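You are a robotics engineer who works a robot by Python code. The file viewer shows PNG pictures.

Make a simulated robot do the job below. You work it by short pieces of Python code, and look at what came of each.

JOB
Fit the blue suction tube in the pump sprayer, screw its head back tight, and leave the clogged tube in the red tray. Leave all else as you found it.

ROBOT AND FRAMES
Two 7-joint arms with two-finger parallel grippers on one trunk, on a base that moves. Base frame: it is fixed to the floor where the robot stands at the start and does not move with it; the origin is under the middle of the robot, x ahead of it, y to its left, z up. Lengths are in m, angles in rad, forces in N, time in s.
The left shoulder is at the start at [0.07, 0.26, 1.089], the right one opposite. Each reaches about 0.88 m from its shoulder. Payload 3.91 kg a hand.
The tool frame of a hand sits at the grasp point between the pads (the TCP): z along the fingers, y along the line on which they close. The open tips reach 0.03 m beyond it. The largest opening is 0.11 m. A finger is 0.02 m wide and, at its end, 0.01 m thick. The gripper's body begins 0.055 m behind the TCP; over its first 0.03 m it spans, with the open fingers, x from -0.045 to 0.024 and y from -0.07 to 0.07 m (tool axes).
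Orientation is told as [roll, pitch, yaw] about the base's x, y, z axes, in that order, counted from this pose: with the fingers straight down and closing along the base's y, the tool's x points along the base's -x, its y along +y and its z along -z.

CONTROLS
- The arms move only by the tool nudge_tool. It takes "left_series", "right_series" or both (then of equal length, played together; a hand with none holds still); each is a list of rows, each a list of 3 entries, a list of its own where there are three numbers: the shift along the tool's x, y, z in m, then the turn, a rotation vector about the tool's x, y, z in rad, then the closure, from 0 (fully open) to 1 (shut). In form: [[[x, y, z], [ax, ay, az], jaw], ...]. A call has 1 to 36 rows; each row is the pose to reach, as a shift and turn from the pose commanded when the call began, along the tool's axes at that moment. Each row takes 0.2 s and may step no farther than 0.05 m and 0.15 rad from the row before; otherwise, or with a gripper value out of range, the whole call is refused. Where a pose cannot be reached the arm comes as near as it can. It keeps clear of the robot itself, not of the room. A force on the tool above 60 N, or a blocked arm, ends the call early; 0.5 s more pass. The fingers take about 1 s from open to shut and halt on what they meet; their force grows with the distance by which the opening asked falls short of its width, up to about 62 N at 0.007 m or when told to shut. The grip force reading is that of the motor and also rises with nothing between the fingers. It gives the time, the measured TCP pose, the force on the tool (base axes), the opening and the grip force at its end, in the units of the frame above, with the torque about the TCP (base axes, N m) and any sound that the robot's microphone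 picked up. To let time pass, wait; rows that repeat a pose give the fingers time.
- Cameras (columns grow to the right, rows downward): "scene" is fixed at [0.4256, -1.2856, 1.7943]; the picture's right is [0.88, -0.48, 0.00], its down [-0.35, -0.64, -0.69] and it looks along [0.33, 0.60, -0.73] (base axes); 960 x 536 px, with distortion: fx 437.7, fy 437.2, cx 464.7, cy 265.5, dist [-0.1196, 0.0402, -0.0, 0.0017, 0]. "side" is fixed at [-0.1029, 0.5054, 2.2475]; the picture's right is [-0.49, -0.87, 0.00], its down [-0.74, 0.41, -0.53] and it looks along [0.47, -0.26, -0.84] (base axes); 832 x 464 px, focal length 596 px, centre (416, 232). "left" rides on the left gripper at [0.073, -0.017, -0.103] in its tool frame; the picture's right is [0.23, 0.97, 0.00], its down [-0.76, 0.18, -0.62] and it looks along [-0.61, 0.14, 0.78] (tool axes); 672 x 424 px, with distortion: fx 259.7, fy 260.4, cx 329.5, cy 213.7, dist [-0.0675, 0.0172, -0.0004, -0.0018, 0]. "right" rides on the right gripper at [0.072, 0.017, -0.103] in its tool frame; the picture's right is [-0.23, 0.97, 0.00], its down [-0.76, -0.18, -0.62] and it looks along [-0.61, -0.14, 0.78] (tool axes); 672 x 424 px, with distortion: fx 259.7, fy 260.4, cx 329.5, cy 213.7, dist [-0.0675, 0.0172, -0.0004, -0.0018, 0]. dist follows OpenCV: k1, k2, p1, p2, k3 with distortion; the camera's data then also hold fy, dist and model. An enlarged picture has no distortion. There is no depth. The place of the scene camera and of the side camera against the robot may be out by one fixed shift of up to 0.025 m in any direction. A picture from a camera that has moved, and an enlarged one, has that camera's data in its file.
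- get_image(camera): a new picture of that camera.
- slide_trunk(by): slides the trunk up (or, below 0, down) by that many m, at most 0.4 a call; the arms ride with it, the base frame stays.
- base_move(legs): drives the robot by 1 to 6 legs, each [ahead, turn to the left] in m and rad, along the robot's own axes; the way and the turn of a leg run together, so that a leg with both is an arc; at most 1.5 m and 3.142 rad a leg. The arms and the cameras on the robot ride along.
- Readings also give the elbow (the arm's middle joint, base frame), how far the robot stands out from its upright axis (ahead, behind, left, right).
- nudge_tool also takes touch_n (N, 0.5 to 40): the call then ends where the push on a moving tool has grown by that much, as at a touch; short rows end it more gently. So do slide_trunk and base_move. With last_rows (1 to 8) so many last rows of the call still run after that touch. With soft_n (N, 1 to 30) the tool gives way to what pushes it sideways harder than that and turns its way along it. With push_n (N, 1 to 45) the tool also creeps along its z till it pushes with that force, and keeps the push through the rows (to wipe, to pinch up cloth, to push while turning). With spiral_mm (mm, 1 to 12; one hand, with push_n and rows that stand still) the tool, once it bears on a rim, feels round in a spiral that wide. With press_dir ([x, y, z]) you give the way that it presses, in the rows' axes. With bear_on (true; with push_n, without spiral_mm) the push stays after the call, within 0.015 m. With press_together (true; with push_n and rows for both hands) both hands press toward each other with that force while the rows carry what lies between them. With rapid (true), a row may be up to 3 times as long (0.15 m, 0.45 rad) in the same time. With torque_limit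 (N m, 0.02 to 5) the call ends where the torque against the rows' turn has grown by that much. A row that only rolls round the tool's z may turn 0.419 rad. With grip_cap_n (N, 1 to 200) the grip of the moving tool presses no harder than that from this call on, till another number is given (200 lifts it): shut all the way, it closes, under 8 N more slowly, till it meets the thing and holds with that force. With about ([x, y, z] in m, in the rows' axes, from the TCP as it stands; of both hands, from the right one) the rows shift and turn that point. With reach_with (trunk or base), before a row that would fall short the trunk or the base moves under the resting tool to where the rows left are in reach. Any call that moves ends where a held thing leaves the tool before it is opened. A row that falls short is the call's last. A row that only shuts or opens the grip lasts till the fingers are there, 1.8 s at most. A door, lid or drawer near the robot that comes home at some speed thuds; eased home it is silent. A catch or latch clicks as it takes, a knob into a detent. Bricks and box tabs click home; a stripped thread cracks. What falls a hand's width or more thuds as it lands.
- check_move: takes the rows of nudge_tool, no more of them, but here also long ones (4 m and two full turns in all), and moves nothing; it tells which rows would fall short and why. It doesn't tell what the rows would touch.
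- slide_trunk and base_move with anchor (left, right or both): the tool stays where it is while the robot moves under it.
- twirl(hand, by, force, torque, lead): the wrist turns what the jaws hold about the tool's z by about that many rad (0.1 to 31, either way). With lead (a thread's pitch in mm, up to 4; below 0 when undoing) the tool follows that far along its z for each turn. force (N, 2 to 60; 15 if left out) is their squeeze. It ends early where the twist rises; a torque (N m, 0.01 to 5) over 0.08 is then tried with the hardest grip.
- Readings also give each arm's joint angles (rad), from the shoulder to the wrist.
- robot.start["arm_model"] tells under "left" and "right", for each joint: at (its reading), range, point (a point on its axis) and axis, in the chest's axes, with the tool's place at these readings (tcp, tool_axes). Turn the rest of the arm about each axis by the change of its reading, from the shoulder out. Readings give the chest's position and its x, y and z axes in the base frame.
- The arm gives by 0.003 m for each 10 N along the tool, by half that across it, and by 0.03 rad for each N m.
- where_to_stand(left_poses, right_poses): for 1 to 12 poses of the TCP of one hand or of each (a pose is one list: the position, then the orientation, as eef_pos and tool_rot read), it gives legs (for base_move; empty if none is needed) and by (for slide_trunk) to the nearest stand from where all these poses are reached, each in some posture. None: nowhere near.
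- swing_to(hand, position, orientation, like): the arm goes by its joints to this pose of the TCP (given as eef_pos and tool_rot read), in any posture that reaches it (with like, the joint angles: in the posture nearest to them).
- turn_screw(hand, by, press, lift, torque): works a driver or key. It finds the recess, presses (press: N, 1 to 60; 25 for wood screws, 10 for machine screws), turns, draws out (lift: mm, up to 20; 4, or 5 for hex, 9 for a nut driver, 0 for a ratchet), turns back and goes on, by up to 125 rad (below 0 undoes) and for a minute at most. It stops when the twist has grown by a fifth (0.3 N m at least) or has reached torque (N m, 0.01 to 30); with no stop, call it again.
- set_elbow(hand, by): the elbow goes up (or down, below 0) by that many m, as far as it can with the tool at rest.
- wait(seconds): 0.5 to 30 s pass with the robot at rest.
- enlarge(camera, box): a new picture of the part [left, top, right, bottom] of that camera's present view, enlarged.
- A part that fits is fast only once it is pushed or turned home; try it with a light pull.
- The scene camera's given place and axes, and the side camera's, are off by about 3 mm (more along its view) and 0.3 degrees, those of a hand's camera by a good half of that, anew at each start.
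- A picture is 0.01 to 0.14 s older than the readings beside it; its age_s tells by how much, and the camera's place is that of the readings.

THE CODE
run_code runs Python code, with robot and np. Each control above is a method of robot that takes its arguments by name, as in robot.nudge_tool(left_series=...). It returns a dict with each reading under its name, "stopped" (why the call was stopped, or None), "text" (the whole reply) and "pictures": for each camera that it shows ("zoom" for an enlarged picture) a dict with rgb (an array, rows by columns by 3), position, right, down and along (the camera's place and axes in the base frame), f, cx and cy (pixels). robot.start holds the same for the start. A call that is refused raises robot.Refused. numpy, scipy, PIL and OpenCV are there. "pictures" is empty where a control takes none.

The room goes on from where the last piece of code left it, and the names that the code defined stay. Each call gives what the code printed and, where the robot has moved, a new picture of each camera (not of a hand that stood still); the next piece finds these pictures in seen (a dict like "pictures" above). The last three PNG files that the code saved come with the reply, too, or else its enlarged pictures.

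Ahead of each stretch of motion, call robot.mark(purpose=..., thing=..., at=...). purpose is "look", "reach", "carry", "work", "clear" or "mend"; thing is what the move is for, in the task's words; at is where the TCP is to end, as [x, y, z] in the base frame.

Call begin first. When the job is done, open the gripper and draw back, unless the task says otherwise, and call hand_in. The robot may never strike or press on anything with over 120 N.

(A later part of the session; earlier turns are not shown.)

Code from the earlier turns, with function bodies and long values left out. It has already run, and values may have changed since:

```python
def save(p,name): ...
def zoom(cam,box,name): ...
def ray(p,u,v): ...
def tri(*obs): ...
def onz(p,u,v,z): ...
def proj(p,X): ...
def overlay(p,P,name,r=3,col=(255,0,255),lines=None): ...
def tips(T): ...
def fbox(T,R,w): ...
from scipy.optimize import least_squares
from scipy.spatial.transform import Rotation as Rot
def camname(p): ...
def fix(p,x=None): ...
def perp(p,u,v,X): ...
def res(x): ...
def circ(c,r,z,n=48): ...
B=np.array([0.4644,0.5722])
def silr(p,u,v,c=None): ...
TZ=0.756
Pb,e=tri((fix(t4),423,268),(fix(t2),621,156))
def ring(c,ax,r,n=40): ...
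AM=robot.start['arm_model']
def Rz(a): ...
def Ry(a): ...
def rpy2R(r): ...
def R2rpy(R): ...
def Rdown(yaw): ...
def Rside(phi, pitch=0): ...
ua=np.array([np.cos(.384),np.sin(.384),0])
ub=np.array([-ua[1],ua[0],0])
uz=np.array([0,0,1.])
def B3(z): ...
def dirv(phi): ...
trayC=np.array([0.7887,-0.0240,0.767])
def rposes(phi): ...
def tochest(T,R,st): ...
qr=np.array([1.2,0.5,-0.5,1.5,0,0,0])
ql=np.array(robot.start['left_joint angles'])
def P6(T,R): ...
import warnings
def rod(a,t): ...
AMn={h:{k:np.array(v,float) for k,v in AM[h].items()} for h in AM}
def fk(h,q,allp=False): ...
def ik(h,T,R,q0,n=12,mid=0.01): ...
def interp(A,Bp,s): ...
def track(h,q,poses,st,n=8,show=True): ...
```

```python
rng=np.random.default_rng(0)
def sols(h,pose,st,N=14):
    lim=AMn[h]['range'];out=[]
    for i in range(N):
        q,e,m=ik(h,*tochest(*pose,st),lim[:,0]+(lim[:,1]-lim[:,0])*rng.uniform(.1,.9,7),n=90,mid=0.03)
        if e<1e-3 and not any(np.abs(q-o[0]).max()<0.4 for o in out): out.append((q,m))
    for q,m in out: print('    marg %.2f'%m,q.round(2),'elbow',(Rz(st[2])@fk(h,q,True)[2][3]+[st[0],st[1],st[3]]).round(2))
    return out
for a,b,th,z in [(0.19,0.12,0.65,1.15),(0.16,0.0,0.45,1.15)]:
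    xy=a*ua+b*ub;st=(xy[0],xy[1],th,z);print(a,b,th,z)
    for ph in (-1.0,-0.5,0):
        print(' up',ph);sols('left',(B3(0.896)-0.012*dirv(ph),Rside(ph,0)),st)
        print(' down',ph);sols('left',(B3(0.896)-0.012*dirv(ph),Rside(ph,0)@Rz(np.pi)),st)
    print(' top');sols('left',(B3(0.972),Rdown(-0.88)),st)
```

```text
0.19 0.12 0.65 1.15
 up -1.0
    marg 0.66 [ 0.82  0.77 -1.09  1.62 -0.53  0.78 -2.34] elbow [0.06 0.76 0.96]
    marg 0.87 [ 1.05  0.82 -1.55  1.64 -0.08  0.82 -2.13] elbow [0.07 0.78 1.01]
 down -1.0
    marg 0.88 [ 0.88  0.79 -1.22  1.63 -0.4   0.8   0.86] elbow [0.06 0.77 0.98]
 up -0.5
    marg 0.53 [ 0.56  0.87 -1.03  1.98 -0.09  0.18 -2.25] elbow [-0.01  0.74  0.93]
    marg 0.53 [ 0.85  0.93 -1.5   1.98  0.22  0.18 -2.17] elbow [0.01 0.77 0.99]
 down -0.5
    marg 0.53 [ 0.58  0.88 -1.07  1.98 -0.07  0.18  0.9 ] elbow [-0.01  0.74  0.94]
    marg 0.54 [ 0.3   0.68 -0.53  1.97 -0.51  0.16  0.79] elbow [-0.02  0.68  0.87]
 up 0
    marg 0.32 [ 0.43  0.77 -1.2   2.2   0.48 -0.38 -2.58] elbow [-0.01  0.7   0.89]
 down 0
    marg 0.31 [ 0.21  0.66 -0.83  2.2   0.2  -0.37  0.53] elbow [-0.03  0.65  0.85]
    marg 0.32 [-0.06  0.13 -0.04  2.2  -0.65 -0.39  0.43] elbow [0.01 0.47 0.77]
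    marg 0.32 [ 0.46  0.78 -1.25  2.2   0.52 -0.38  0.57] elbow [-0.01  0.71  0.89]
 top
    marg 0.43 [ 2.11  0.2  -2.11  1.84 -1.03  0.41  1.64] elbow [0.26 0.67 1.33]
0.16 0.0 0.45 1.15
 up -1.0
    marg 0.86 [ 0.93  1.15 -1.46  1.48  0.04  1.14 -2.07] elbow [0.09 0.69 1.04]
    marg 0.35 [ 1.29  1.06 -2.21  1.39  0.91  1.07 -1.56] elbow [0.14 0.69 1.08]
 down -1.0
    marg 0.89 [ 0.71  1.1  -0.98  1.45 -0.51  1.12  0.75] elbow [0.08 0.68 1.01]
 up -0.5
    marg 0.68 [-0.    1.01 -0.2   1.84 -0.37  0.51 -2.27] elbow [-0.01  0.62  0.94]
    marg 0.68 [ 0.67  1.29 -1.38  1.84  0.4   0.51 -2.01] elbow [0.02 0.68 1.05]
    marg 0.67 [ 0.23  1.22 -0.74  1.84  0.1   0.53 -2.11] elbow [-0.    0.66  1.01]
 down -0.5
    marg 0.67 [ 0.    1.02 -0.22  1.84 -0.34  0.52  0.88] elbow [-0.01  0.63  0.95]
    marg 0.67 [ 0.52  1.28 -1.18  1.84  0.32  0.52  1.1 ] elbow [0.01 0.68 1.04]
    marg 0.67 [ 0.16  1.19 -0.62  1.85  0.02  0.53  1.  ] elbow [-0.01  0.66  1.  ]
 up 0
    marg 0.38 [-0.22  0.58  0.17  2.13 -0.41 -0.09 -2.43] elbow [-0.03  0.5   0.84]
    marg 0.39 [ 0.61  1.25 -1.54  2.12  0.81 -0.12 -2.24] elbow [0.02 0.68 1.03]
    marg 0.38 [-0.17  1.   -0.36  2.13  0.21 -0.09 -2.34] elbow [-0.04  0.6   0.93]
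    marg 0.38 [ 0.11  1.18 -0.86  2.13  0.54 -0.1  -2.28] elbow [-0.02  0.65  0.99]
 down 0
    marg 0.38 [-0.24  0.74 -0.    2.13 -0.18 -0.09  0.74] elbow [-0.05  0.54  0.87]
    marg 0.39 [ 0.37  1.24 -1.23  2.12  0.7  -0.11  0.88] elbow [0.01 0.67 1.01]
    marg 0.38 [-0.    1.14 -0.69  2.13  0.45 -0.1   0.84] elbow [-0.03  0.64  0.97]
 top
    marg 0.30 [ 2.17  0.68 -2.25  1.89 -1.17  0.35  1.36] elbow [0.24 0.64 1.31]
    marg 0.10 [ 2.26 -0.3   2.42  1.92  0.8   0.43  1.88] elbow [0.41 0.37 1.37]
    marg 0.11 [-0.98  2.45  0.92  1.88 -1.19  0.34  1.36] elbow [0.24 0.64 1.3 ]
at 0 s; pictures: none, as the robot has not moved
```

```python
HP=0.76*ua+0.19*ub
for d,t1_,th,z in [(0.25,0.72,0.72,1.089),(0.27,0.8,0.65,1.089),(0.27,0.8,0.65,1.15)]:
    st=(d*np.cos(t1_),d*np.sin(t1_),th,z);print(st)
    sols('left',(B3(0.9)-0.015*dirv(-.6),Rside(-.6,-.17)),st,6)
    sols('left',(B3(0.91)-0.12*dirv(-.6),Rside(-.6,-.17)),st,6)
    track('right',robot.start['right_joint angles'],[(B3(1.08),Rdown(-2)),(B3(1.06),Rdown(-4.02)),(B3(.972),Rdown(-4.02)),(HP+0.806*uz,Rdown(-2.5))]+rposes(1.5)[2:4]+[(trayC+0.09*ua+0.15*uz,Rside(.384,np.pi/2))]+rposes(1.5)[4:],st)
q0=np.array(robot.start['left_joint angles']);q1=np.array([0.6,1.1,-1.2,2.1,-0.1,0.1,-2.2])
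for s in np.linspace(0,1,11):
    T,R,P,A=fk('left',q0+(q1-q0)*s,True);print(round(s,1),T,R[:,2],P[3])
```

```text
(np.float64(0.18795143228522376), np.float64(0.16484616799286828), 0.72, 1.089)
    marg 0.50 [ 0.78  0.99 -1.3   2.01  0.15  0.44 -2.09] elbow [-0.    0.74  0.93]
    marg 0.50 [ 0.39  1.17 -0.8   2.01 -0.01  0.69 -2.07] elbow [-0.09  0.72  0.94]
    marg 0.50 [ 0.81  1.25 -1.4   2.01  0.3   0.68 -2.  ] elbow [-0.08  0.74  0.99]
    marg 0.51 [ 0.14  0.96 -0.27  2.01 -0.46  0.67 -2.18] elbow [-0.09  0.68  0.87]
    right err 0.003 marg 0.00 [ 2.44 -0.4  -2.12  1.15 -1.    1.09 -0.34] elbow [0.47 0.3  1.34]
    right err 0.001 marg 0.00 [ 2.42 -0.39 -2.12  1.2  -0.94  1.03  1.74] elbow [0.48 0.3  1.33]
    right err 0.000 marg 0.01 [ 2.13 -0.36 -1.9   1.23 -1.23  0.67  1.64] elbow [0.53 0.33 1.26]
    right err 0.000 marg 0.11 [ 1.84  0.09 -2.12  1.61 -1.04  0.26  0.02] elbow [0.69 0.25 1.18]
    right err 0.026 marg 0.00 [ 2.14 -0.4  -2.42  2.17 -0.74 -1.61  0.34] elbow [0.53 0.34 1.25]
    right err 0.294 marg 0.00 [ 2.79 -0.4  -2.57  2.27 -1.47 -1.58  2.39] elbow [0.41 0.23 1.4 ]
    right err 0.795 marg 0.00 [ 2.49  0.14 -2.57  2.51 -1.47 -2.01  3.  ] elbow [0.62 0.15 1.37]
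    right err 0.814 marg 0.00 [ 2.22  0.24 -2.57  2.51 -1.47 -2.01  3.  ] elbow [0.69 0.17 1.29]
    right err 0.762 marg 0.00 [ 2.05 -0.16 -2.57  2.51 -1.47 -2.01  3.  ] elbow [0.62 0.3  1.24]
(np.float64(0.18811081152373466), np.float64(0.19368614454287117), 0.65, 1.089)
    marg 0.38 [ 0.44  0.99 -0.9   2.13 -0.04  0.35 -2.19] elbow [-0.01  0.75  0.89]
    marg 0.38 [ 0.43  1.31 -1.06  2.14  0.25  0.61 -2.09] elbow [-0.08  0.77  0.98]
    marg 0.38 [-0.06  1.05 -0.21  2.14 -0.28  0.61 -2.16] elbow [-0.1   0.71  0.89]
    right err 0.000 marg 0.01 [ 2.46 -0.39 -2.03  1.22 -1.02  1.04 -0.34] elbow [0.48 0.3  1.34]
    right err 0.000 marg 0.01 [ 2.42 -0.38 -2.    1.25 -1.04  0.97  1.69] elbow [0.49 0.3  1.34]
    right err 0.000 marg 0.02 [ 2.14 -0.36 -1.84  1.31 -1.23  0.64  1.67] elbow [0.54 0.33 1.27]
    right err 0.000 marg 0.10 [ 1.85  0.06 -2.11  1.64 -1.04  0.24  0.01] elbow [0.69 0.25 1.18]
    right err 0.060 marg 0.00 [ 2.09 -0.4  -2.33  2.2  -0.89 -1.66  0.38] elbow [0.54 0.35 1.24]
    right err 0.244 marg 0.00 [ 2.84 -0.4  -2.54  2.35 -1.47 -1.54  2.15] elbow [0.4  0.24 1.41]
    right err 0.776 marg 0.00 [ 2.41  0.07 -2.57  2.51 -1.47 -2.01  3.  ] elbow [0.62 0.18 1.35]
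    right err 0.784 marg 0.00 [ 2.14  0.14 -2.57  2.51 -1.47 -2.01  3.  ] elbow [0.69 0.2  1.27]
    right err 0.747 marg 0.00 [ 2.03 -0.21 -2.57  2.51 -1.47 -2.01  3.  ] elbow [0.61 0.31 1.23]
(np.float64(0.18811081152373466), np.float64(0.19368614454287117), 0.65, 1.15)
    marg 0.52 [ 0.49  0.97 -1.14  2.    0.11  0.46 -2.27] elbow [0.   0.75 0.95]
    marg 0.51 [ 0.41  1.23 -1.16  2.01  0.27  0.69 -2.18] elbow [-0.07  0.76  1.01]
    right err 0.000 marg 0.03 [ 2.27 -0.37 -1.89  1.27 -1.18  0.79 -0.37] elbow [0.51 0.32 1.36]
    right err 0.000 marg 0.03 [ 2.21 -0.36 -1.86  1.29 -1.22  0.71  1.65] elbow [0.53 0.33 1.35]
    right err 0.000 marg 0.04 [ 1.97 -0.36 -1.82  1.33 -1.28  0.46  1.67] elbow [0.56 0.35 1.28]
    right err 0.000 marg 0.10 [ 1.7   0.05 -2.1   1.57 -1.05  0.13 -0.05] elbow [0.7  0.26 1.18]
    right err 0.717 marg 0.00 [ 1.93 -0.4  -2.49  2.12 -0.83 -1.76  0.37] elbow [0.56 0.36 1.25]
    right err 0.106 marg 0.00 [ 2.65 -0.4  -2.36  2.32 -1.47 -1.42  1.76] elbow [0.44 0.27 1.44]
    right err 0.760 marg 0.00 [ 2.23  0.08 -2.57  2.51 -1.47 -2.01  3.  ] elbow [0.66 0.21 1.36]
    right err 0.764 marg 0.00 [ 1.95  0.1  -2.57  2.51 -1.47 -2.01  3.  ] elbow [0.7  0.23 1.27]
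    right err 0.733 marg 0.00 [ 1.89 -0.22 -2.57  2.51 -1.47 -2.01  3.  ] elbow [0.62 0.32 1.24]
0.0 [ 0.1949  0.6348 -0.0665] [ 0.0002 -0.0012 -1.    ] [0.2899 0.4113 0.27  ]
0.1 [ 0.0702  0.6715 -0.033 ] [-0.3488  0.1522 -0.9248] [0.3216 0.4355 0.2236]
0.2 [-0.0288  0.6684  0.0593] [-0.696   0.2237 -0.6823] [0.344  0.4572 0.1736]
0.3 [-0.0681  0.6264  0.1895] [-0.9356  0.1967 -0.2933] [0.357  0.4765 0.1216]
0.4 [-0.0284  0.5527  0.3203] [-0.9838  0.0746  0.1629] [0.3607 0.4941 0.069 ]
0.5 [0.0866 0.4594 0.4075] [-0.8128 -0.1199  0.5701] [0.3547 0.5104 0.0171]
0.6 [0.2483 0.3615 0.414 ] [-0.4657 -0.3504  0.8126] [ 0.3389  0.5258 -0.0323]
0.7 [0.4101 0.2743 0.3233] [-0.0479 -0.5746  0.817 ] [ 0.3135  0.5407 -0.0769]
0.8 [0.5203 0.2107 0.1461] [ 0.3062 -0.7535  0.5818] [ 0.279   0.5554 -0.1142]
0.9 [ 0.5382  0.1789 -0.0792] [ 0.4784 -0.8588  0.1833] [ 0.2372  0.5699 -0.1414]
1.0 [ 0.4478  0.1811 -0.2968] [ 0.4091 -0.8786 -0.2464] [ 0.1907  0.584  -0.1563]
at 0 s; pictures: none, as the robot has not moved
```

```python
def best(h,pose,st,q0): return ik(h,*tochest(*pose,st),q0,n=60,mid=0.003)
for z in (1.089,1.15):
 for th in (0.75,0.9,1.05):
  for d in (0.12,0.18,0.24):
    st=(d*np.cos(th),d*np.sin(th),th,z)
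    o=[best('right',(B3(.972),Rdown(-4.02)),st,[2,-.2,-2,1.2,-1.1,.6,1.5]),best('right',(B3(1.06),Rdown(-4.02)),st,[2,-.2,-2,1.2,-1.1,.6,1.5]),
       best('right',rposes(1.5)[2],st,[1,.3,-1.6,2,.5,-.6,-2.3]),best('right',rposes(1.5)[3],st,[1.5,.3,-1.3,2.1,-.2,-.9,-1.5]),
       best('right',rposes(1.5)[4],st,[1.7,1,-2.1,1.4,-1.1,.1,-1]),best('right',(trayC+0.09*ua+0.15*uz,Rside(.384,np.pi/2)),st,[1.7,1,-2.1,1.4,-1.1,.1,-1]),
       best('left',(B3(0.9)-0.015*dirv(-.5),Rside(-.5,-.17)),st,[.6,1,-1.2,2,0,.4,-2.1])]
    print(z,th,d,[round(m,2) if e<1e-3 else -round(e,3) for q,e,m in o])
```

```text
1.089 0.75 0.12 [-0.068, -0.075, 0.68, 0.64, 0.25, 0.11, 0.91]
1.089 0.75 0.18 [-0.01, -0.024, 0.5, 0.45, 0.21, 0.06, 0.69]
1.089 0.75 0.24 [0.09, 0.05, 0.29, 0.28, 0.15, -0.015, 0.49]
1.089 0.9 0.12 [0.16, 0.05, 0.51, 0.47, 0.18, 0.0, 0.88]
1.089 0.9 0.18 [0.3, 0.24, 0.32, 0.27, 0.08, -0.1, 0.84]
1.089 0.9 0.24 [0.37, 0.35, 0.08, 0.08, -0.001, -0.34, 0.62]
1.089 1.05 0.12 [0.33, 0.23, 0.35, 0.31, 0.02, -0.159, 0.63]
1.089 1.05 0.18 [0.39, 0.35, 0.16, 0.1, 0.08, -0.427, 0.71]
1.089 1.05 0.24 [0.43, 0.41, -0.009, -0.044, 0.31, 0.42, 0.77]
1.15 0.75 0.12 [-0.079, -0.064, 0.67, 0.61, 0.33, 0.19, 0.87]
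1.15 0.75 0.18 [0.0, -0.015, 0.57, 0.42, 0.31, 0.14, 0.82]
1.15 0.75 0.24 [0.1, 0.09, 0.3, 0.25, 0.27, 0.07, 0.62]
1.15 0.9 0.12 [0.19, 0.14, 0.6, 0.43, 0.29, 0.09, 0.84]
1.15 0.9 0.18 [0.31, 0.28, 0.41, 0.23, 0.24, -0.014, 0.81]
1.15 0.9 0.24 [0.37, 0.36, 0.09, 0.05, 0.2, -0.029, 0.75]
1.15 1.05 0.12 [0.36, 0.3, 0.45, 0.27, 0.22, -0.06, 0.58]
1.15 1.05 0.18 [0.4, 0.39, 0.26, 0.07, 0.26, 0.14, 0.68]
1.15 1.05 0.24 [0.43, 0.43, 0.07, -0.064, 0.39, 0.39, 0.75]
at 0 s; pictures: none, as the robot has not moved
```

```python
phL=-0.5
robot.mark(purpose="reach",thing="pump sprayer",at=[float(x) for x in B3(0.9)-0.015*dirv(phL)])
r=robot.slide_trunk(by=0.07)
r=robot.base_move(legs=[[0,0.866],[0.15,0]])
print(r['text']);last=r
```

```text
t: 5.2
left_eef_pos: [-0.2636, 0.6717, 1.0928]
left_tool_rot: [-0.003, -0.003, 0.868]
left_wrist_force: [0.1, -0.9, -0.3]
left_torque: [0.01, -0.02, -0.02]
left_width: 0.11
left_grasp_force: 0.0
left_joint angles: [2.445, 0.33, 1.405, 2.019, 0.991, 0.637, 2.098]
left_elbow: [-0.0312, 0.6027, 1.4276]
right_eef_pos: [0.2546, 0.3856, 1.1297]
right_tool_rot: [0.001, -0.001, 0.868]
right_wrist_force: [-1.0, 0.3, -0.2]
right_torque: [0.0, -0.01, 0.04]
right_width: 0.1101
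right_grasp_force: 0.0
right_joint angles: [2.323, -0.094, -1.48, 1.941, -1.25, 0.689, -2.527]
right_elbow: [0.4656, 0.2461, 1.4156]
trunk travel left (down, up): [-0.668, 0.272]
robot x, y, heading: [0.0966, 0.1169, 0.867]
stands out: [0.419, 0.284, 0.706, 0.323]
chest position: [0.096, 0.1119, 1.1576]
chest axes: [[0.6473, 0.7622, 0.0025], [-0.7622, 0.6473, -0.0001], [-0.0017, -0.0019, 1.0]]
at 5 s; pictures: scene, right, left, side
```

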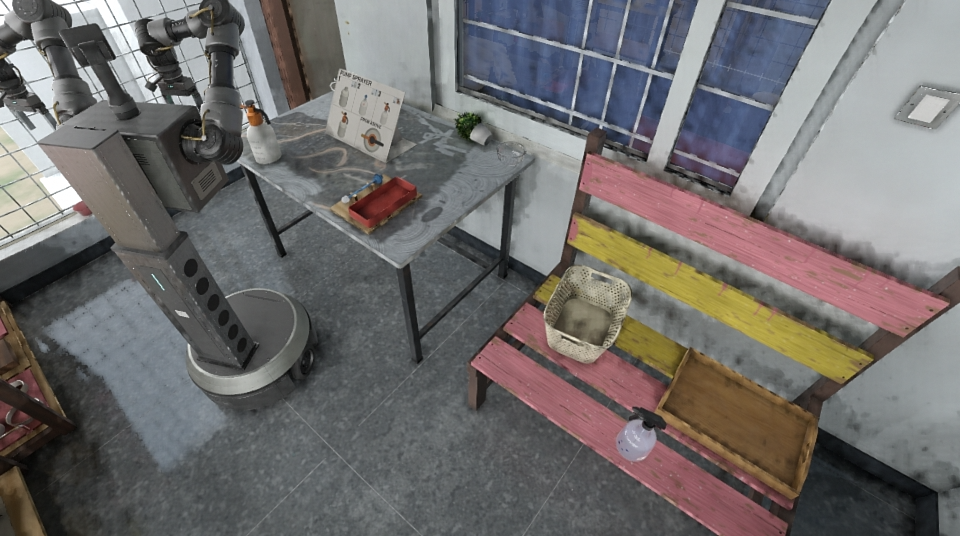

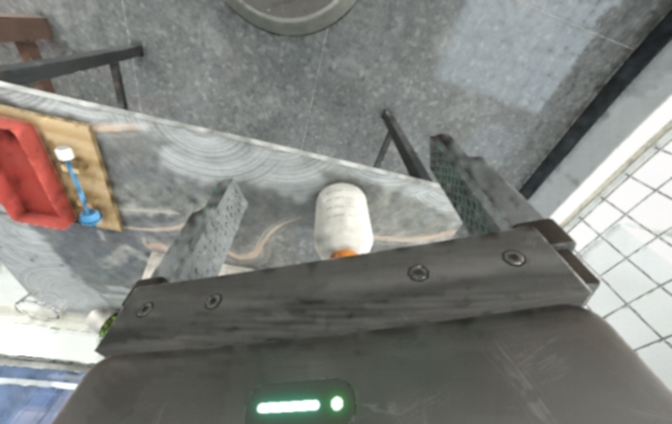

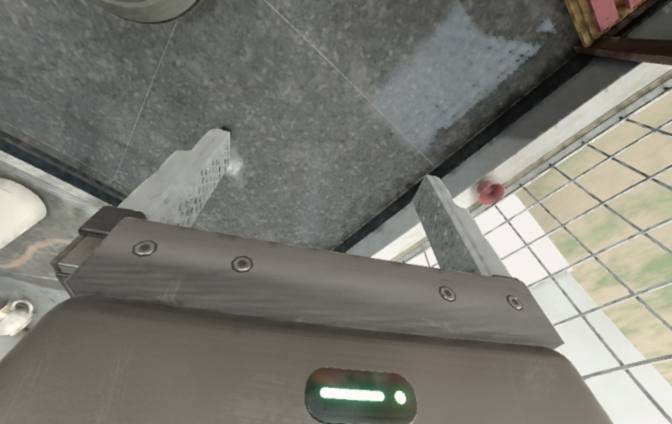

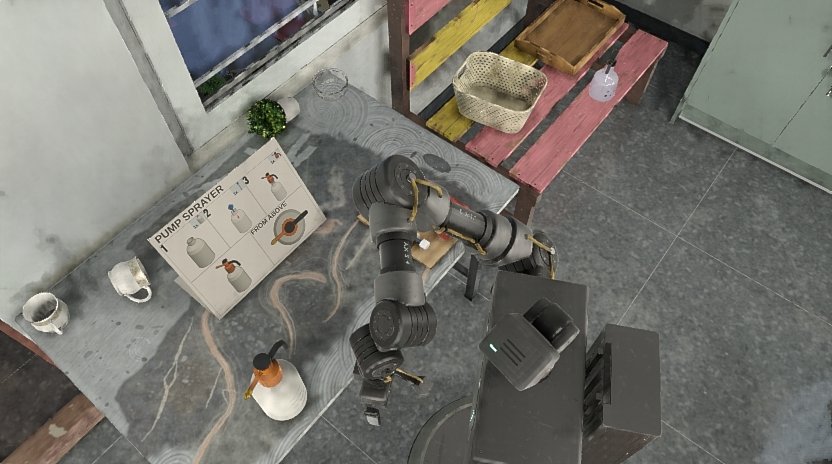

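```python
ST=(0.096,0.1119,0.867,1.1576)
prof=[(0.0566,TZ),(0.0566,0.878),(0.0476,0.903),(0.0278,0.922)]
p=zoom('right',[280,170,400,270],'a.png');overlay(p,None,'a.png',lines=[circ(B,r,z) for r,z in prof]);pr1=p
tprof=[(0,0.012),(0.006,0.018),(0.016,0.021),(0.019,0.021),(0.036,0.008),(-0.141,0.012),(-0.156,0.012),(-0.161,0.008)]
p=zoom('right',[0,110,160,240],'b.png');overlay(p,None,'b.png',lines=[ring(Pb+ua*s,ua,r) for s,r in tprof]);pr2=p
p=zoom('side',[345,385,405,435],'c.png');overlay(fix(p),None,'c.png',lines=fbox(np.array(last['right_eef_pos']),rpy2R(last['right_tool_rot']),.11))
o=sols('left',(B3(0.95)-0.2*dirv(phL),Rside(phL,-.17)),ST,8)
```

```text
marg 0.89 [ 0.84  0.96 -1.24  1.63  0.08  0.82 -1.99] elbow [-0.16  0.66  1.  ]
at 5 s; pictures: a.png, b.png, c.png
```

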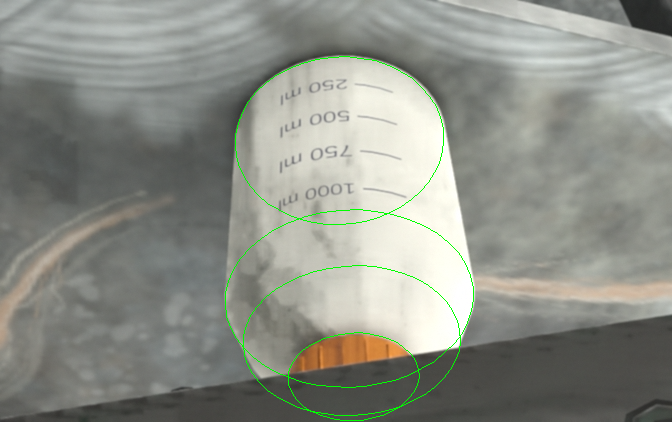

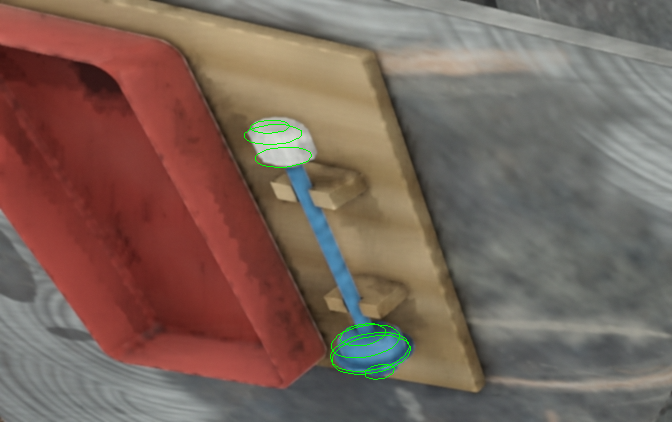

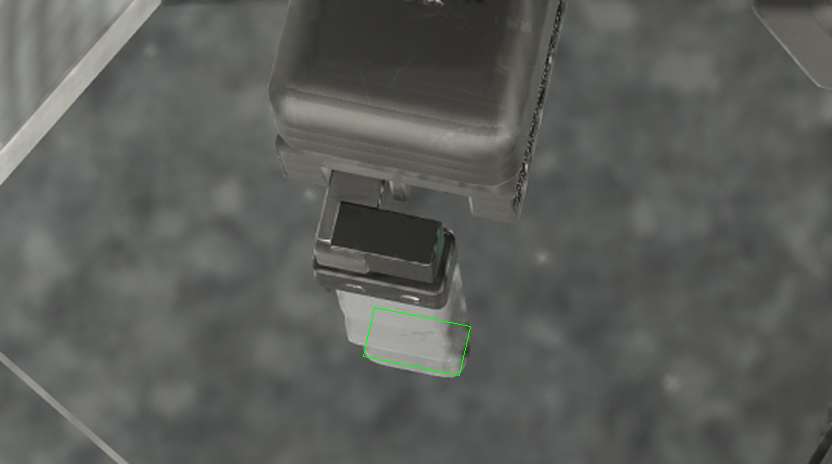

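```python
RL=Rside(phL,-.17)
r=robot.swing_to(hand='left',position=[float(x) for x in B3(0.95)-0.2*dirv(phL)],orientation=[float(x) for x in R2rpy(RL)],like=[0.84,0.96,-1.24,1.63,0.08,0.82,-1.99])
print(r['text']);last=r
```

```text
Traceback (most recent call last):
  File "code21", line 2, in <module>
    r=robot.swing_to(hand='left',position=[float(x) for x in B3(0.95)-0.2*dirv(phL)],orientation=[float(x) for x in R2rpy(RL)],like=[0.84,0.96,-1.24,1.63,0.08,0.82,-1.99])
Refused: it found no way there; nothing moved
at 5 s; pictures: scene, side
```

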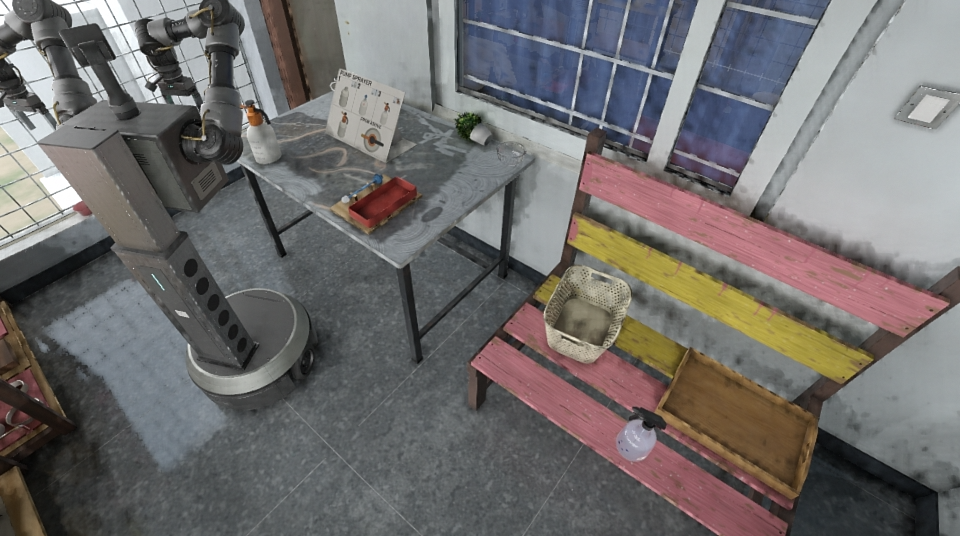

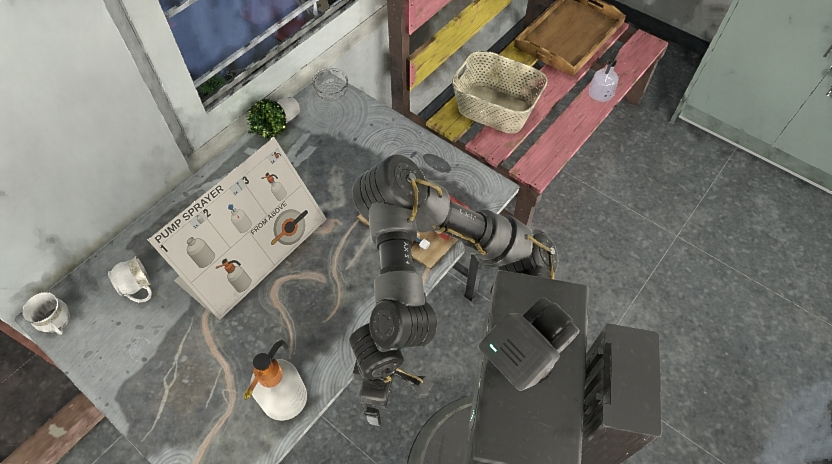

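```python
def toworld(T,R,st=None):
    st=ST if st is None else st
    return Rz(st[2])@T+[st[0],st[1],st[3]],Rz(st[2])@R
def optpath(h,q0,q1,N=10,wj=0.7):
    lim=AMn[h]['range']
    def f(x):
        Q=np.vstack([q0,x.reshape(-1,7),q1]);F=[fk(h,q) for q in Q]
        T=np.array([a for a,b in F]);R=np.array([b for a,b in F])
        r=[np.diff(T,axis=0).ravel()*4,np.diff(R,axis=0).ravel()*0.7,np.diff(Q,axis=0).ravel()*wj]
        r.append(3*np.maximum(0,0.3-np.minimum(Q-lim[:,0],lim[:,1]-Q))[1:-1].ravel())
        return np.concatenate(r)
    x0=np.linspace(q0,q1,N+1)[1:-1].ravel()
    s=least_squares(f,x0,max_nfev=15)
    return np.vstack([q0,s.x.reshape(-1,7),q1])
q0=np.array(last['left_joint angles'])
goalL=(B3(0.91)-0.13*dirv(phL),RL)
q1,e,m=ik('left',*tochest(*goalL,ST),[0.4,0.8,-0.5,1.8,-0.4,0.7,-2.1],n=30,mid=0);print(q1,e,m)
Q=optpath('left',q0,q1)
for q in Q:
    T,R,P,A=fk('left',q,True);Tw,Rw=toworld(T,R);print(q.round(2),Tw.round(2),Rw[:,2].round(2),toworld(P[3],R)[0].round(2))
```

```text
[ 0.6024  0.6699 -0.743   1.5183 -0.5101  0.7148 -2.378 ] 4.952547775243037e-16 0.6240091975132653
[2.44 0.33 1.4  2.02 0.99 0.64 2.1 ] [-0.26  0.67  1.09] [-0. -0. -1.] [-0.03  0.6   1.43]
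[2.18 0.18 1.23 2.1  1.   0.94 1.86] [-0.24  0.59  1.13] [-0.17 -0.38 -0.91] [0.06 0.62 1.38]
[1.85 0.09 1.02 2.17 0.95 1.21 1.52] [-0.21  0.53  1.18] [-0.28 -0.7  -0.66] [0.13 0.64 1.28]
[1.46 0.09 0.78 2.2  0.83 1.43 1.06] [-0.16  0.5   1.23] [-0.29 -0.89 -0.34] [0.14 0.66 1.14]
[1.06 0.21 0.52 2.17 0.67 1.59 0.5 ] [-0.09  0.51  1.25] [-0.22 -0.97 -0.08] [0.09 0.65 1.  ]
[ 0.74  0.44  0.25  2.09  0.49  1.66 -0.11] [-0.03  0.54  1.24] [-0.16 -0.98  0.14] [-0.02  0.63  0.93]
[ 0.55  0.7  -0.04  1.99  0.29  1.62 -0.72] [0.04 0.57 1.22] [-0.05 -0.94  0.34] [-0.13  0.63  0.93]
[ 0.51  0.88 -0.32  1.91  0.06  1.48 -1.27] [0.11 0.59 1.17] [ 0.18 -0.85  0.49] [-0.18  0.63  0.95]
[ 0.54  0.91 -0.54  1.82 -0.18  1.26 -1.72] [0.19 0.61 1.09] [ 0.46 -0.74  0.49] [-0.18  0.63  0.96]
[ 0.58  0.82 -0.68  1.7  -0.37  0.99 -2.08] [0.27 0.62 1.  ] [ 0.7  -0.61  0.36] [-0.15  0.63  0.94]
[ 0.6   0.67 -0.74  1.52 -0.51  0.71 -2.38] [0.35 0.63 0.91] [ 0.86 -0.47  0.17] [-0.1   0.62  0.92]
at 5 s; pictures: none, as the robot has not moved
```

```python
def optpath(h,q0,q1,N=10,wj=0.7,clear=0.28):
    lim=AMn[h]['range'];sh=AMn[h]['point'][1]
    def f(x):
        Q=np.vstack([q0,x.reshape(-1,7),q1]);F=[fk(h,q) for q in Q]
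        T=np.array([a for a,b in F]);R=np.array([b for a,b in F])
        r=[np.diff(T,axis=0).ravel()*4,np.diff(R,axis=0).ravel()*0.7,np.diff(Q,axis=0).ravel()*wj]
        r.append(3*np.maximum(0,0.3-np.minimum(Q-lim[:,0],lim[:,1]-Q))[1:-1].ravel())
        r.append(20*np.maximum(0,clear-np.linalg.norm(T-sh,axis=1)))
        return np.concatenate(r)
    s=least_squares(f,np.linspace(q0,q1,N+1)[1:-1].ravel(),max_nfev=15)
    return np.vstack([q0,s.x.reshape(-1,7),q1])
def pose(h,r=None):
    r=last if r is None else r
    return np.array(r[h+'_eef_pos'],float),rpy2R(r[h+'_tool_rot'])
def ang(Ra,Rb): return np.linalg.norm(Rot.from_matrix(Ra.T@Rb).as_rotvec())
from scipy.interpolate import PchipInterpolator,CubicSpline
from scipy.spatial.transform import RotationSpline
def smooth(way,dp=0.04,da=0.13,n=None,ease=True):
    L=[max(np.linalg.norm(b[0]-a[0])/dp,ang(a[1],b[1])/da,1e-3) for a,b in zip(way,way[1:])]
    t=np.r_[0,np.cumsum(L)]
    ps=PchipInterpolator(t,np.array([w[0] for w in way]));rs=RotationSpline(t,Rot.from_matrix(np.array([w[1] for w in way])))
    tt=np.linspace(0,t[-1],400);P=ps(tt);Rr=rs(tt)
    c=np.r_[0,np.cumsum(np.maximum(np.linalg.norm(np.diff(P,axis=0),axis=1)/dp,(Rr[:-1].inv()*Rr[1:]).magnitude()/da)+1e-9)]
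    if n is None: n=int(np.ceil(c[-1]+(1 if ease else 0)))
    w=np.ones(n)
    if ease and n>2: w[0]=w[-1]=0.5
    ts=np.interp(np.cumsum(w)/w.sum()*c[-1],c,tt)
    return [(ps(x),rs(x).as_matrix()) for x in ts]
def rows(base,poses,jaw):
    T0,R0_=base;out=[];prev=np.zeros(3)
    jaws=np.broadcast_to(jaw,(len(poses),))
    for (T,R),j in zip(poses,jaws):
        rv=Rot.from_matrix(R0_.T@R).as_rotvec();a=np.linalg.norm(rv)
        if a>1e-6:
            alt=rv*(1-2*np.pi/a)
            if np.linalg.norm(alt-prev)<np.linalg.norm(rv-prev): rv=alt
        prev=rv
        out.append([[float(x) for x in R0_.T@(T-T0)],[float(x) for x in rv],float(j)])
    return out
Q=optpath('left',q0,q1)
way=[pose('left')]+[toworld(*fk('left',q)) for q in Q[1:-1]]+[goalL]
for w in way: print(w[0].round(2),w[1][:,2].round(2))
PL=smooth(way,0.045,0.14);print(len(PL))
rw=rows(pose('left'),PL,0)
c=robot.check_move(left_series=rw[:36]);print(c['text']);print(c.keys())
```

```text
[-0.26  0.67  1.09] [ 0.  0. -1.]
[-0.25  0.61  1.14] [-0.22 -0.39 -0.89]
[-0.22  0.58  1.2 ] [-0.37 -0.71 -0.6 ]
[-0.18  0.57  1.25] [-0.38 -0.89 -0.23]
[-0.11  0.58  1.27] [-0.28 -0.96  0.05]
[-0.04  0.59  1.26] [-0.16 -0.96  0.23]
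[0.03 0.61 1.23] [-0.02 -0.92  0.39]
[0.11 0.61 1.18] [ 0.2  -0.84  0.5 ]
[0.19 0.62 1.1 ] [ 0.47 -0.73  0.49]
[0.27 0.63 1.01] [ 0.7  -0.61  0.36]
[0.35 0.63 0.91] [ 0.86 -0.47  0.17]
27
every row is in reach
dict_keys(['stopped', 'text', 'every row is in reach', 'pictures'])
at 5 s; pictures: scene, side
```

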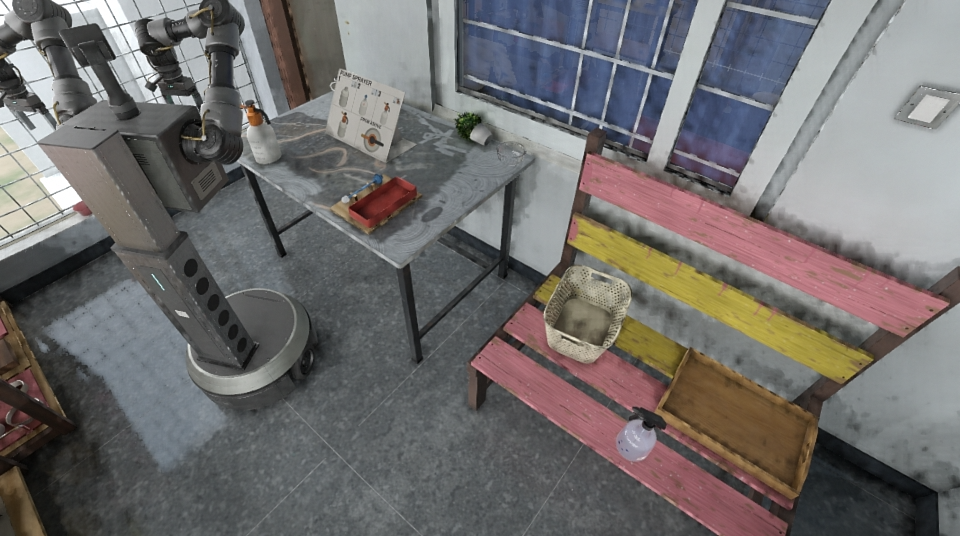

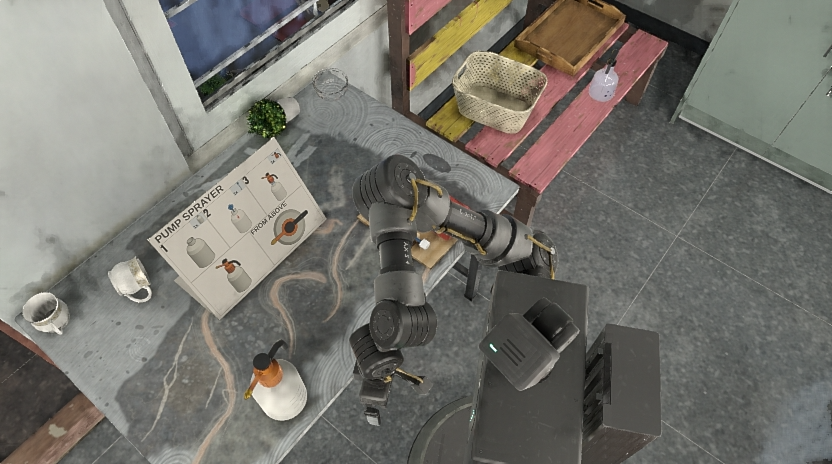

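```python
def brief(r,hs=('left','right')):
    print('t',r['t'],'stopped:',r['stopped'])
    for h in hs: print(' ',h,r[h+'_eef_pos'],r[h+'_tool_rot'],'F',r[h+'_wrist_force'],'Tq',r[h+'_torque'],'w',r[h+'_width'],'g',r[h+'_grasp_force'],'q',r[h+'_joint angles'],'el',r[h+'_elbow'])
    ex={k:v for k,v in r.items() if k not in robot.start.keys()}
    if ex: print('  extra',ex)
def nudge(quiet=False,**kw):
    global last
    last=robot.nudge_tool(**kw)
    if not quiet: brief(last)
    return last
YN=np.radians(129.7)-2*np.pi
n=36
PL=smooth(way,0.045,0.14,n=n)
T0,_=pose('right');y0=last['right_tool_rot'][2]
w=np.ones(n);w[0]=w[-1]=.5;s=np.cumsum(w)/w.sum()
PR=[(T0+(B3(1.085)-T0)*x,Rdown(y0+(YN-0.2-y0)*x)) for x in s]
kw=dict(left_series=rows(pose('left'),PL,0),right_series=rows(pose('right'),PR,0.25*s))
c=robot.check_move(**kw);print(c['text'])
if 'every row is in reach' in c['text']: nudge(**kw)
```

```text
every row is in reach
t 13.0 stopped: None
  left [0.3513, 0.6384, 0.9067] [3.135, 1.406, -0.51] F [-0.4, 0.4, 0.5] Tq [-0.02, 0.01, 0.01] w 0.11 g 0.0 q [1.07, 0.777, -1.782, 1.503, 0.548, 0.716, -1.84] el [-0.0795, 0.6863, 1.0138]
  right [0.4668, 0.5734, 1.0849] [0.005, 0.002, 2.067] F [0.2, -0.4, -0.5] Tq [0.03, 0.01, 0.02] w 0.0819 g 0.0 q [2.162, -0.272, -2.224, 0.953, -1.244, 0.929, 1.555] el [0.4458, 0.3153, 1.3425]
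  extra {"left joints allow a turn about the tool's z of": [1.396, -5.76], "right joints allow a turn about the tool's z of": [1.571, -5.061]}
at 13 s; pictures: scene, right, left, side
```

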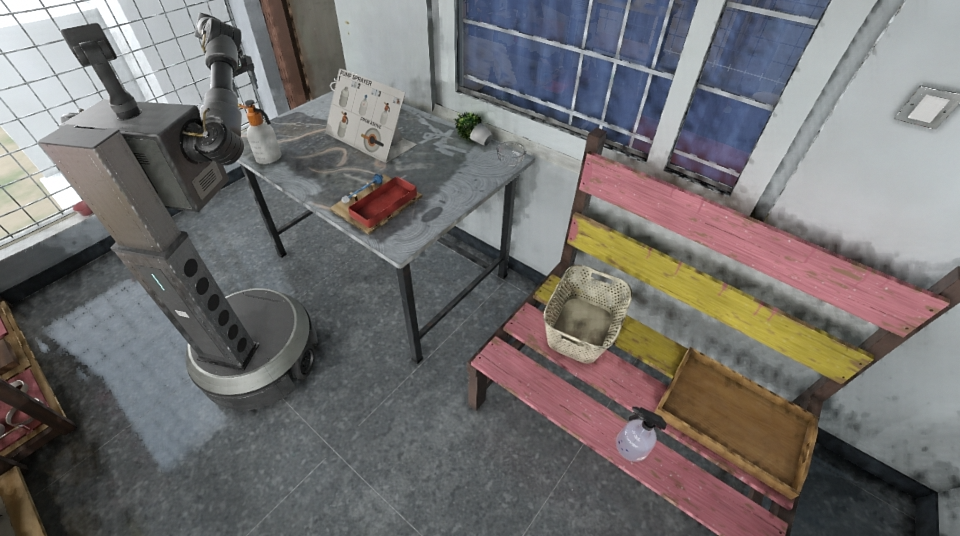

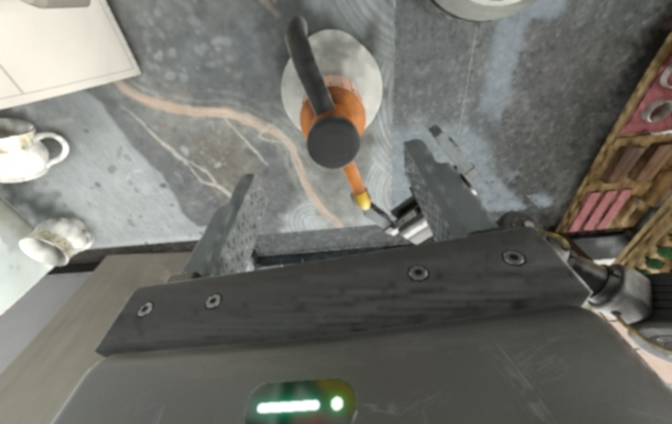

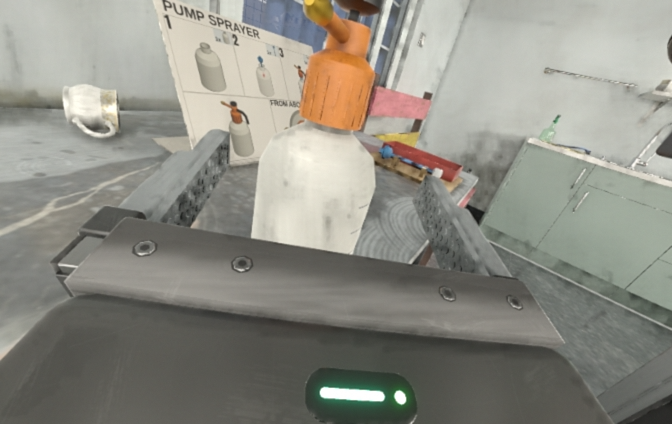

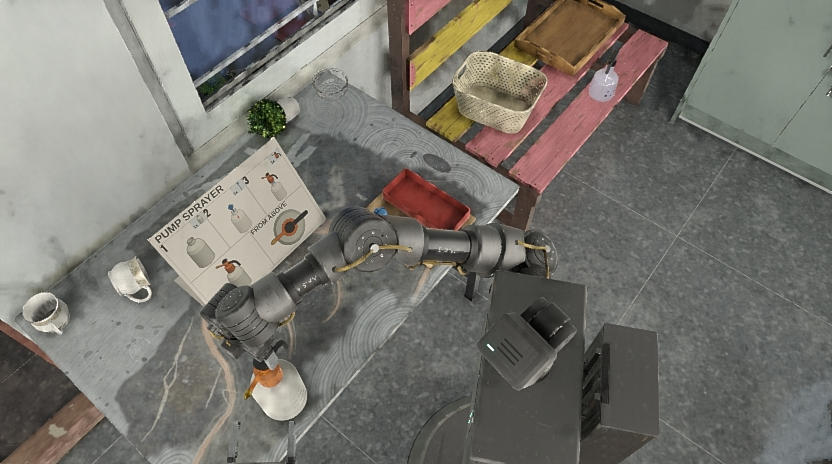

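```python
prof=[(0.0566,TZ),(0.0566,0.878),(0.0476,0.903),(0.0278,0.922),(0.0278,0.968),(0.0188,1.011),(0.0188,1.0187)]
pl=zoom('left',[170,10,470,250],'a.png');overlay(pl,None,'a.png',lines=[circ(B,r,z) for r,z in prof]+fbox(*pose('left'),.11))
pr=zoom('right',[200,10,470,220],'b.png');overlay(pr,None,'b.png',lines=[circ(B,r,z) for r,z in prof]+fbox(*pose('right'),last['right_width']))
p=zoom('side',[215,340,325,464],'c.png');overlay(fix(p),None,'c.png',lines=fbox(*pose('left'),.11)+fbox(*pose('right'),last['right_width'])+[circ(B,r,z) for r,z in prof])
```

```text
at 13 s; pictures: a.png, b.png, c.png
```

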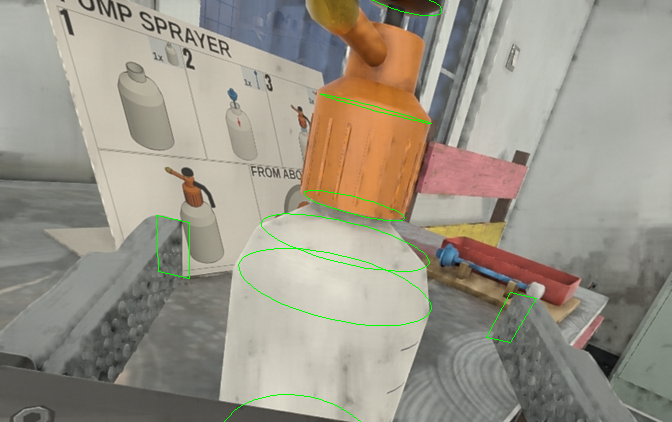

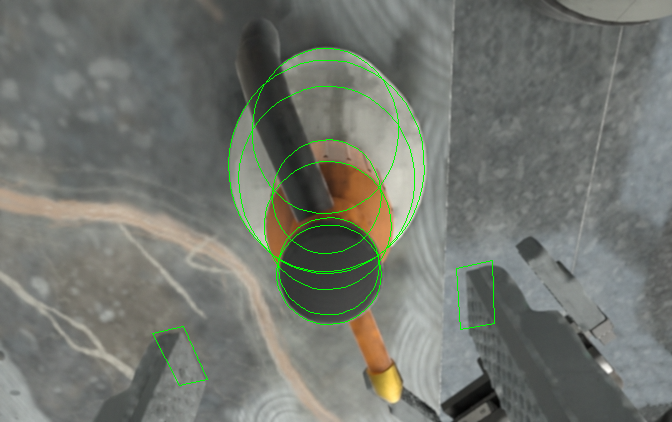

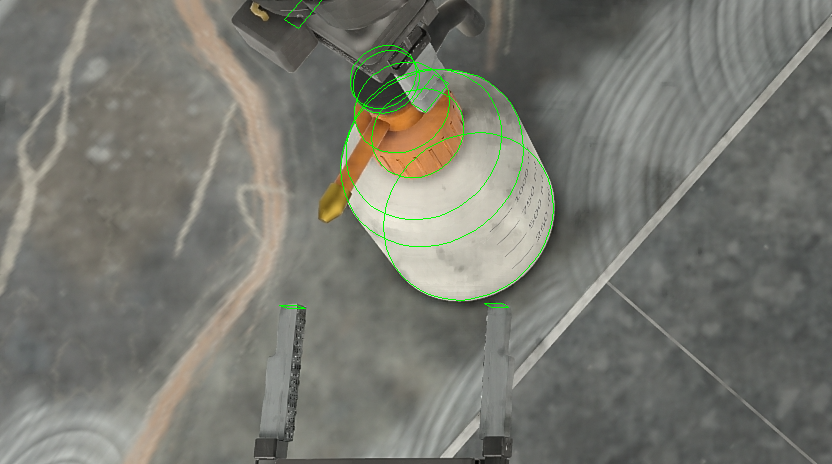

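```python
def lin(A,Bp,n,ease=True):
    w=np.ones(n)
    if ease and n>2: w[0]=w[-1]=.5
    return [interp(A,Bp,s) for s in np.cumsum(w)/w.sum()]
TL,RL=pose('left');hd=RL[:,2].copy();hd[2]=0;hd/=np.linalg.norm(hd);print(hd,RL[:,1])
GL=(B3(0.898)-0.015*hd+0.0005*np.cross(uz,hd),RL)
GR=(B3(0.970),Rdown(YN-0.4))
PL=smooth([pose('left'),(GL[0]-0.05*hd+0.005*uz,RL),GL],n=8)
PR=smooth([pose('right'),(B3(1.03),Rdown(YN-0.33)),GR],n=8)
r=nudge(left_series=rows(pose('left'),PL,0),right_series=rows(pose('right'),PR,0.25))
print(pose('left')[0]-GL[0],pose('right')[0]-GR[0])
if r['stopped'] is None and np.linalg.norm(r['left_wrist_force'])<4 and np.linalg.norm(pose('left')[0]-GL[0])<0.002:
    r=nudge(left_series=[[[0,0,0],[0,0,0],1]]*3,grip_cap_n=35)
```

```text
[ 0.876  -0.4823  0.    ] [-0.4825 -0.8759  0.0011]
t 15.0 stopped: None
  left [0.4528, 0.5791, 0.9005] [3.132, 1.405, -0.511] F [-1.0, 0.4, -0.3] Tq [-0.02, 0.0, 0.01] w 0.11 g 0.1 q [1.084, 0.531, -1.792, 1.414, 0.527, 0.555, -1.866] el [0.0096, 0.671, 0.9957]
  right [0.4645, 0.5725, 0.9687] [-0.002, 0.002, 1.857] F [0.2, 0.2, -0.5] Tq [-0.02, 0.03, -0.03] w 0.0819 g 0.0 q [1.936, -0.197, -2.084, 1.072, -1.218, 0.586, 1.861] el [0.4869, 0.3266, 1.2753]
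  extra {"left joints allow a turn about the tool's z of": [1.571, -5.934], "right joints allow a turn about the tool's z of": [1.222, -5.236]}
[ 0.0013 -0.0008  0.0025] [ 0.0001  0.0003 -0.0013]
at 15 s; pictures: scene, right, left, side
```

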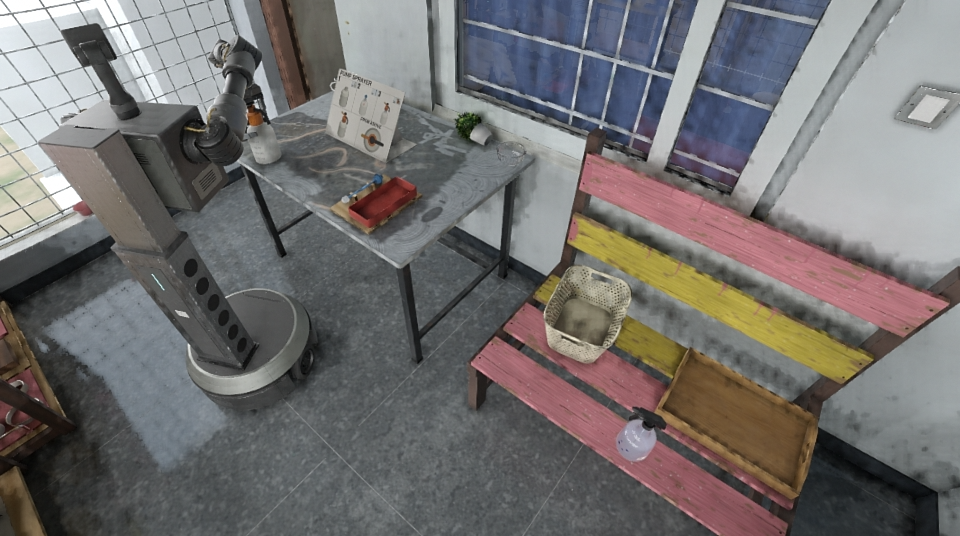

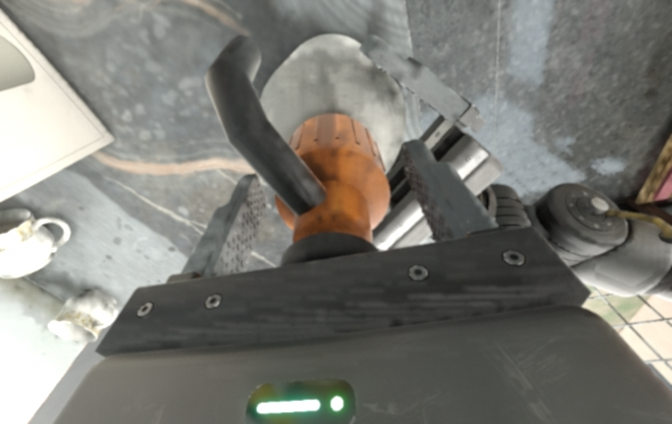

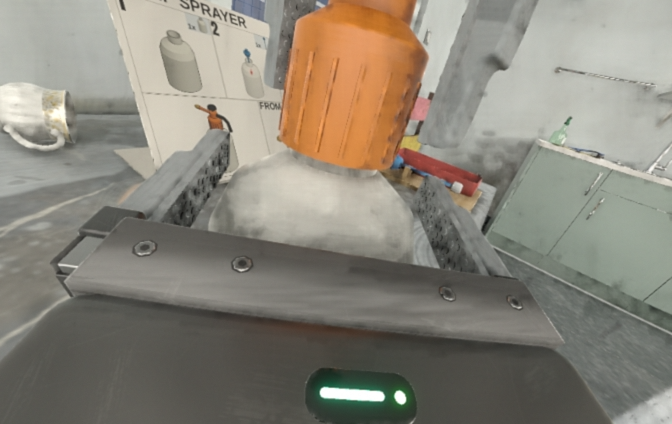

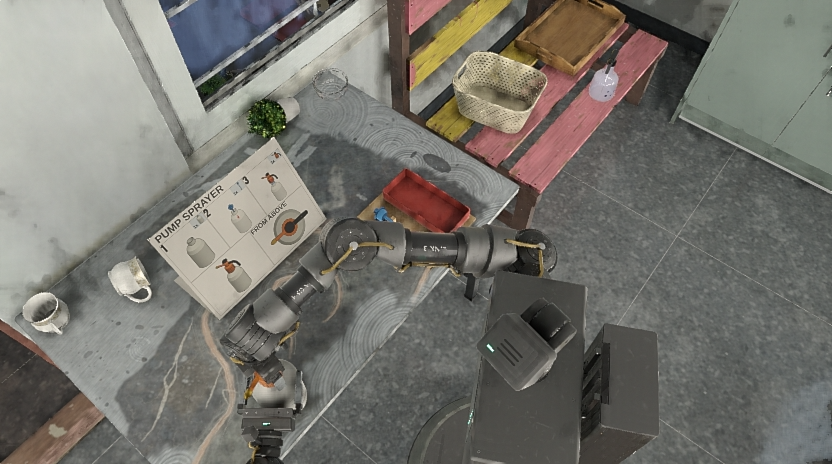

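```python
TL,RL=pose('left')
r=nudge(left_series=rows((TL,RL),[(TL-0.002*uz,RL)]*3,1),grip_cap_n=38)
robot.mark(purpose="reach",thing="sprayer head",at=[float(x) for x in GR[0]])
r=nudge(right_series=[[[0,0,0],[0,0,0],1]]*3,grip_cap_n=200)
ref_l=zoom('left',[230,0,470,200],'a.png')
```

```text
t 16.1 stopped: None
  left [0.4529, 0.5783, 0.8987] [3.123, 1.405, -0.522] F [0.1, -0.6, 0.7] Tq [0.03, 0.04, -0.03] w 0.1003 g 35.2 q [1.08, 0.529, -1.792, 1.408, 0.529, 0.559, -1.866] el [0.0124, 0.6682, 0.989]
  right [0.465, 0.5723, 0.9689] [-0.002, 0.002, 1.859] F [-0.3, 0.1, -1.1] Tq [0.02, 0.01, -0.04] w 0.0819 g 0.1 q [1.936, -0.197, -2.084, 1.073, -1.218, 0.586, 1.859] el [0.4869, 0.3266, 1.2753]
  extra {'left_mean force': [0.03, 0.23, 0.53], 'right_mean force': [0.01, -0.01, -0.09], "left joints allow a turn about the tool's z of": [1.571, -5.934]}
t 17.5 stopped: None
  left [0.4533, 0.5783, 0.8989] [3.123, 1.405, -0.522] F [1.7, 0.4, 0.8] Tq [-0.06, -0.01, 0.04] w 0.1002 g 33.5 q [1.079, 0.529, -1.791, 1.407, 0.529, 0.559, -1.864] el [0.0124, 0.6682, 0.989]
  right [0.4641, 0.5729, 0.9692] [-0.001, 0.002, 1.859] F [-1.2, 0.4, 0.7] Tq [-0.05, -0.02, -0.03] w 0.0547 g 61.4 q [1.936, -0.195, -2.08, 1.077, -1.218, 0.583, 1.861] el [0.4916, 0.3294, 1.2718]
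  extra {'left_mean force': [0.78, -0.13, 0.93], 'right_mean force': [-1.42, 0.05, 0.14], "right joints allow a turn about the tool's z of": [1.222, -5.236]}
at 18 s; pictures: scene, right, left, side, a.png
```

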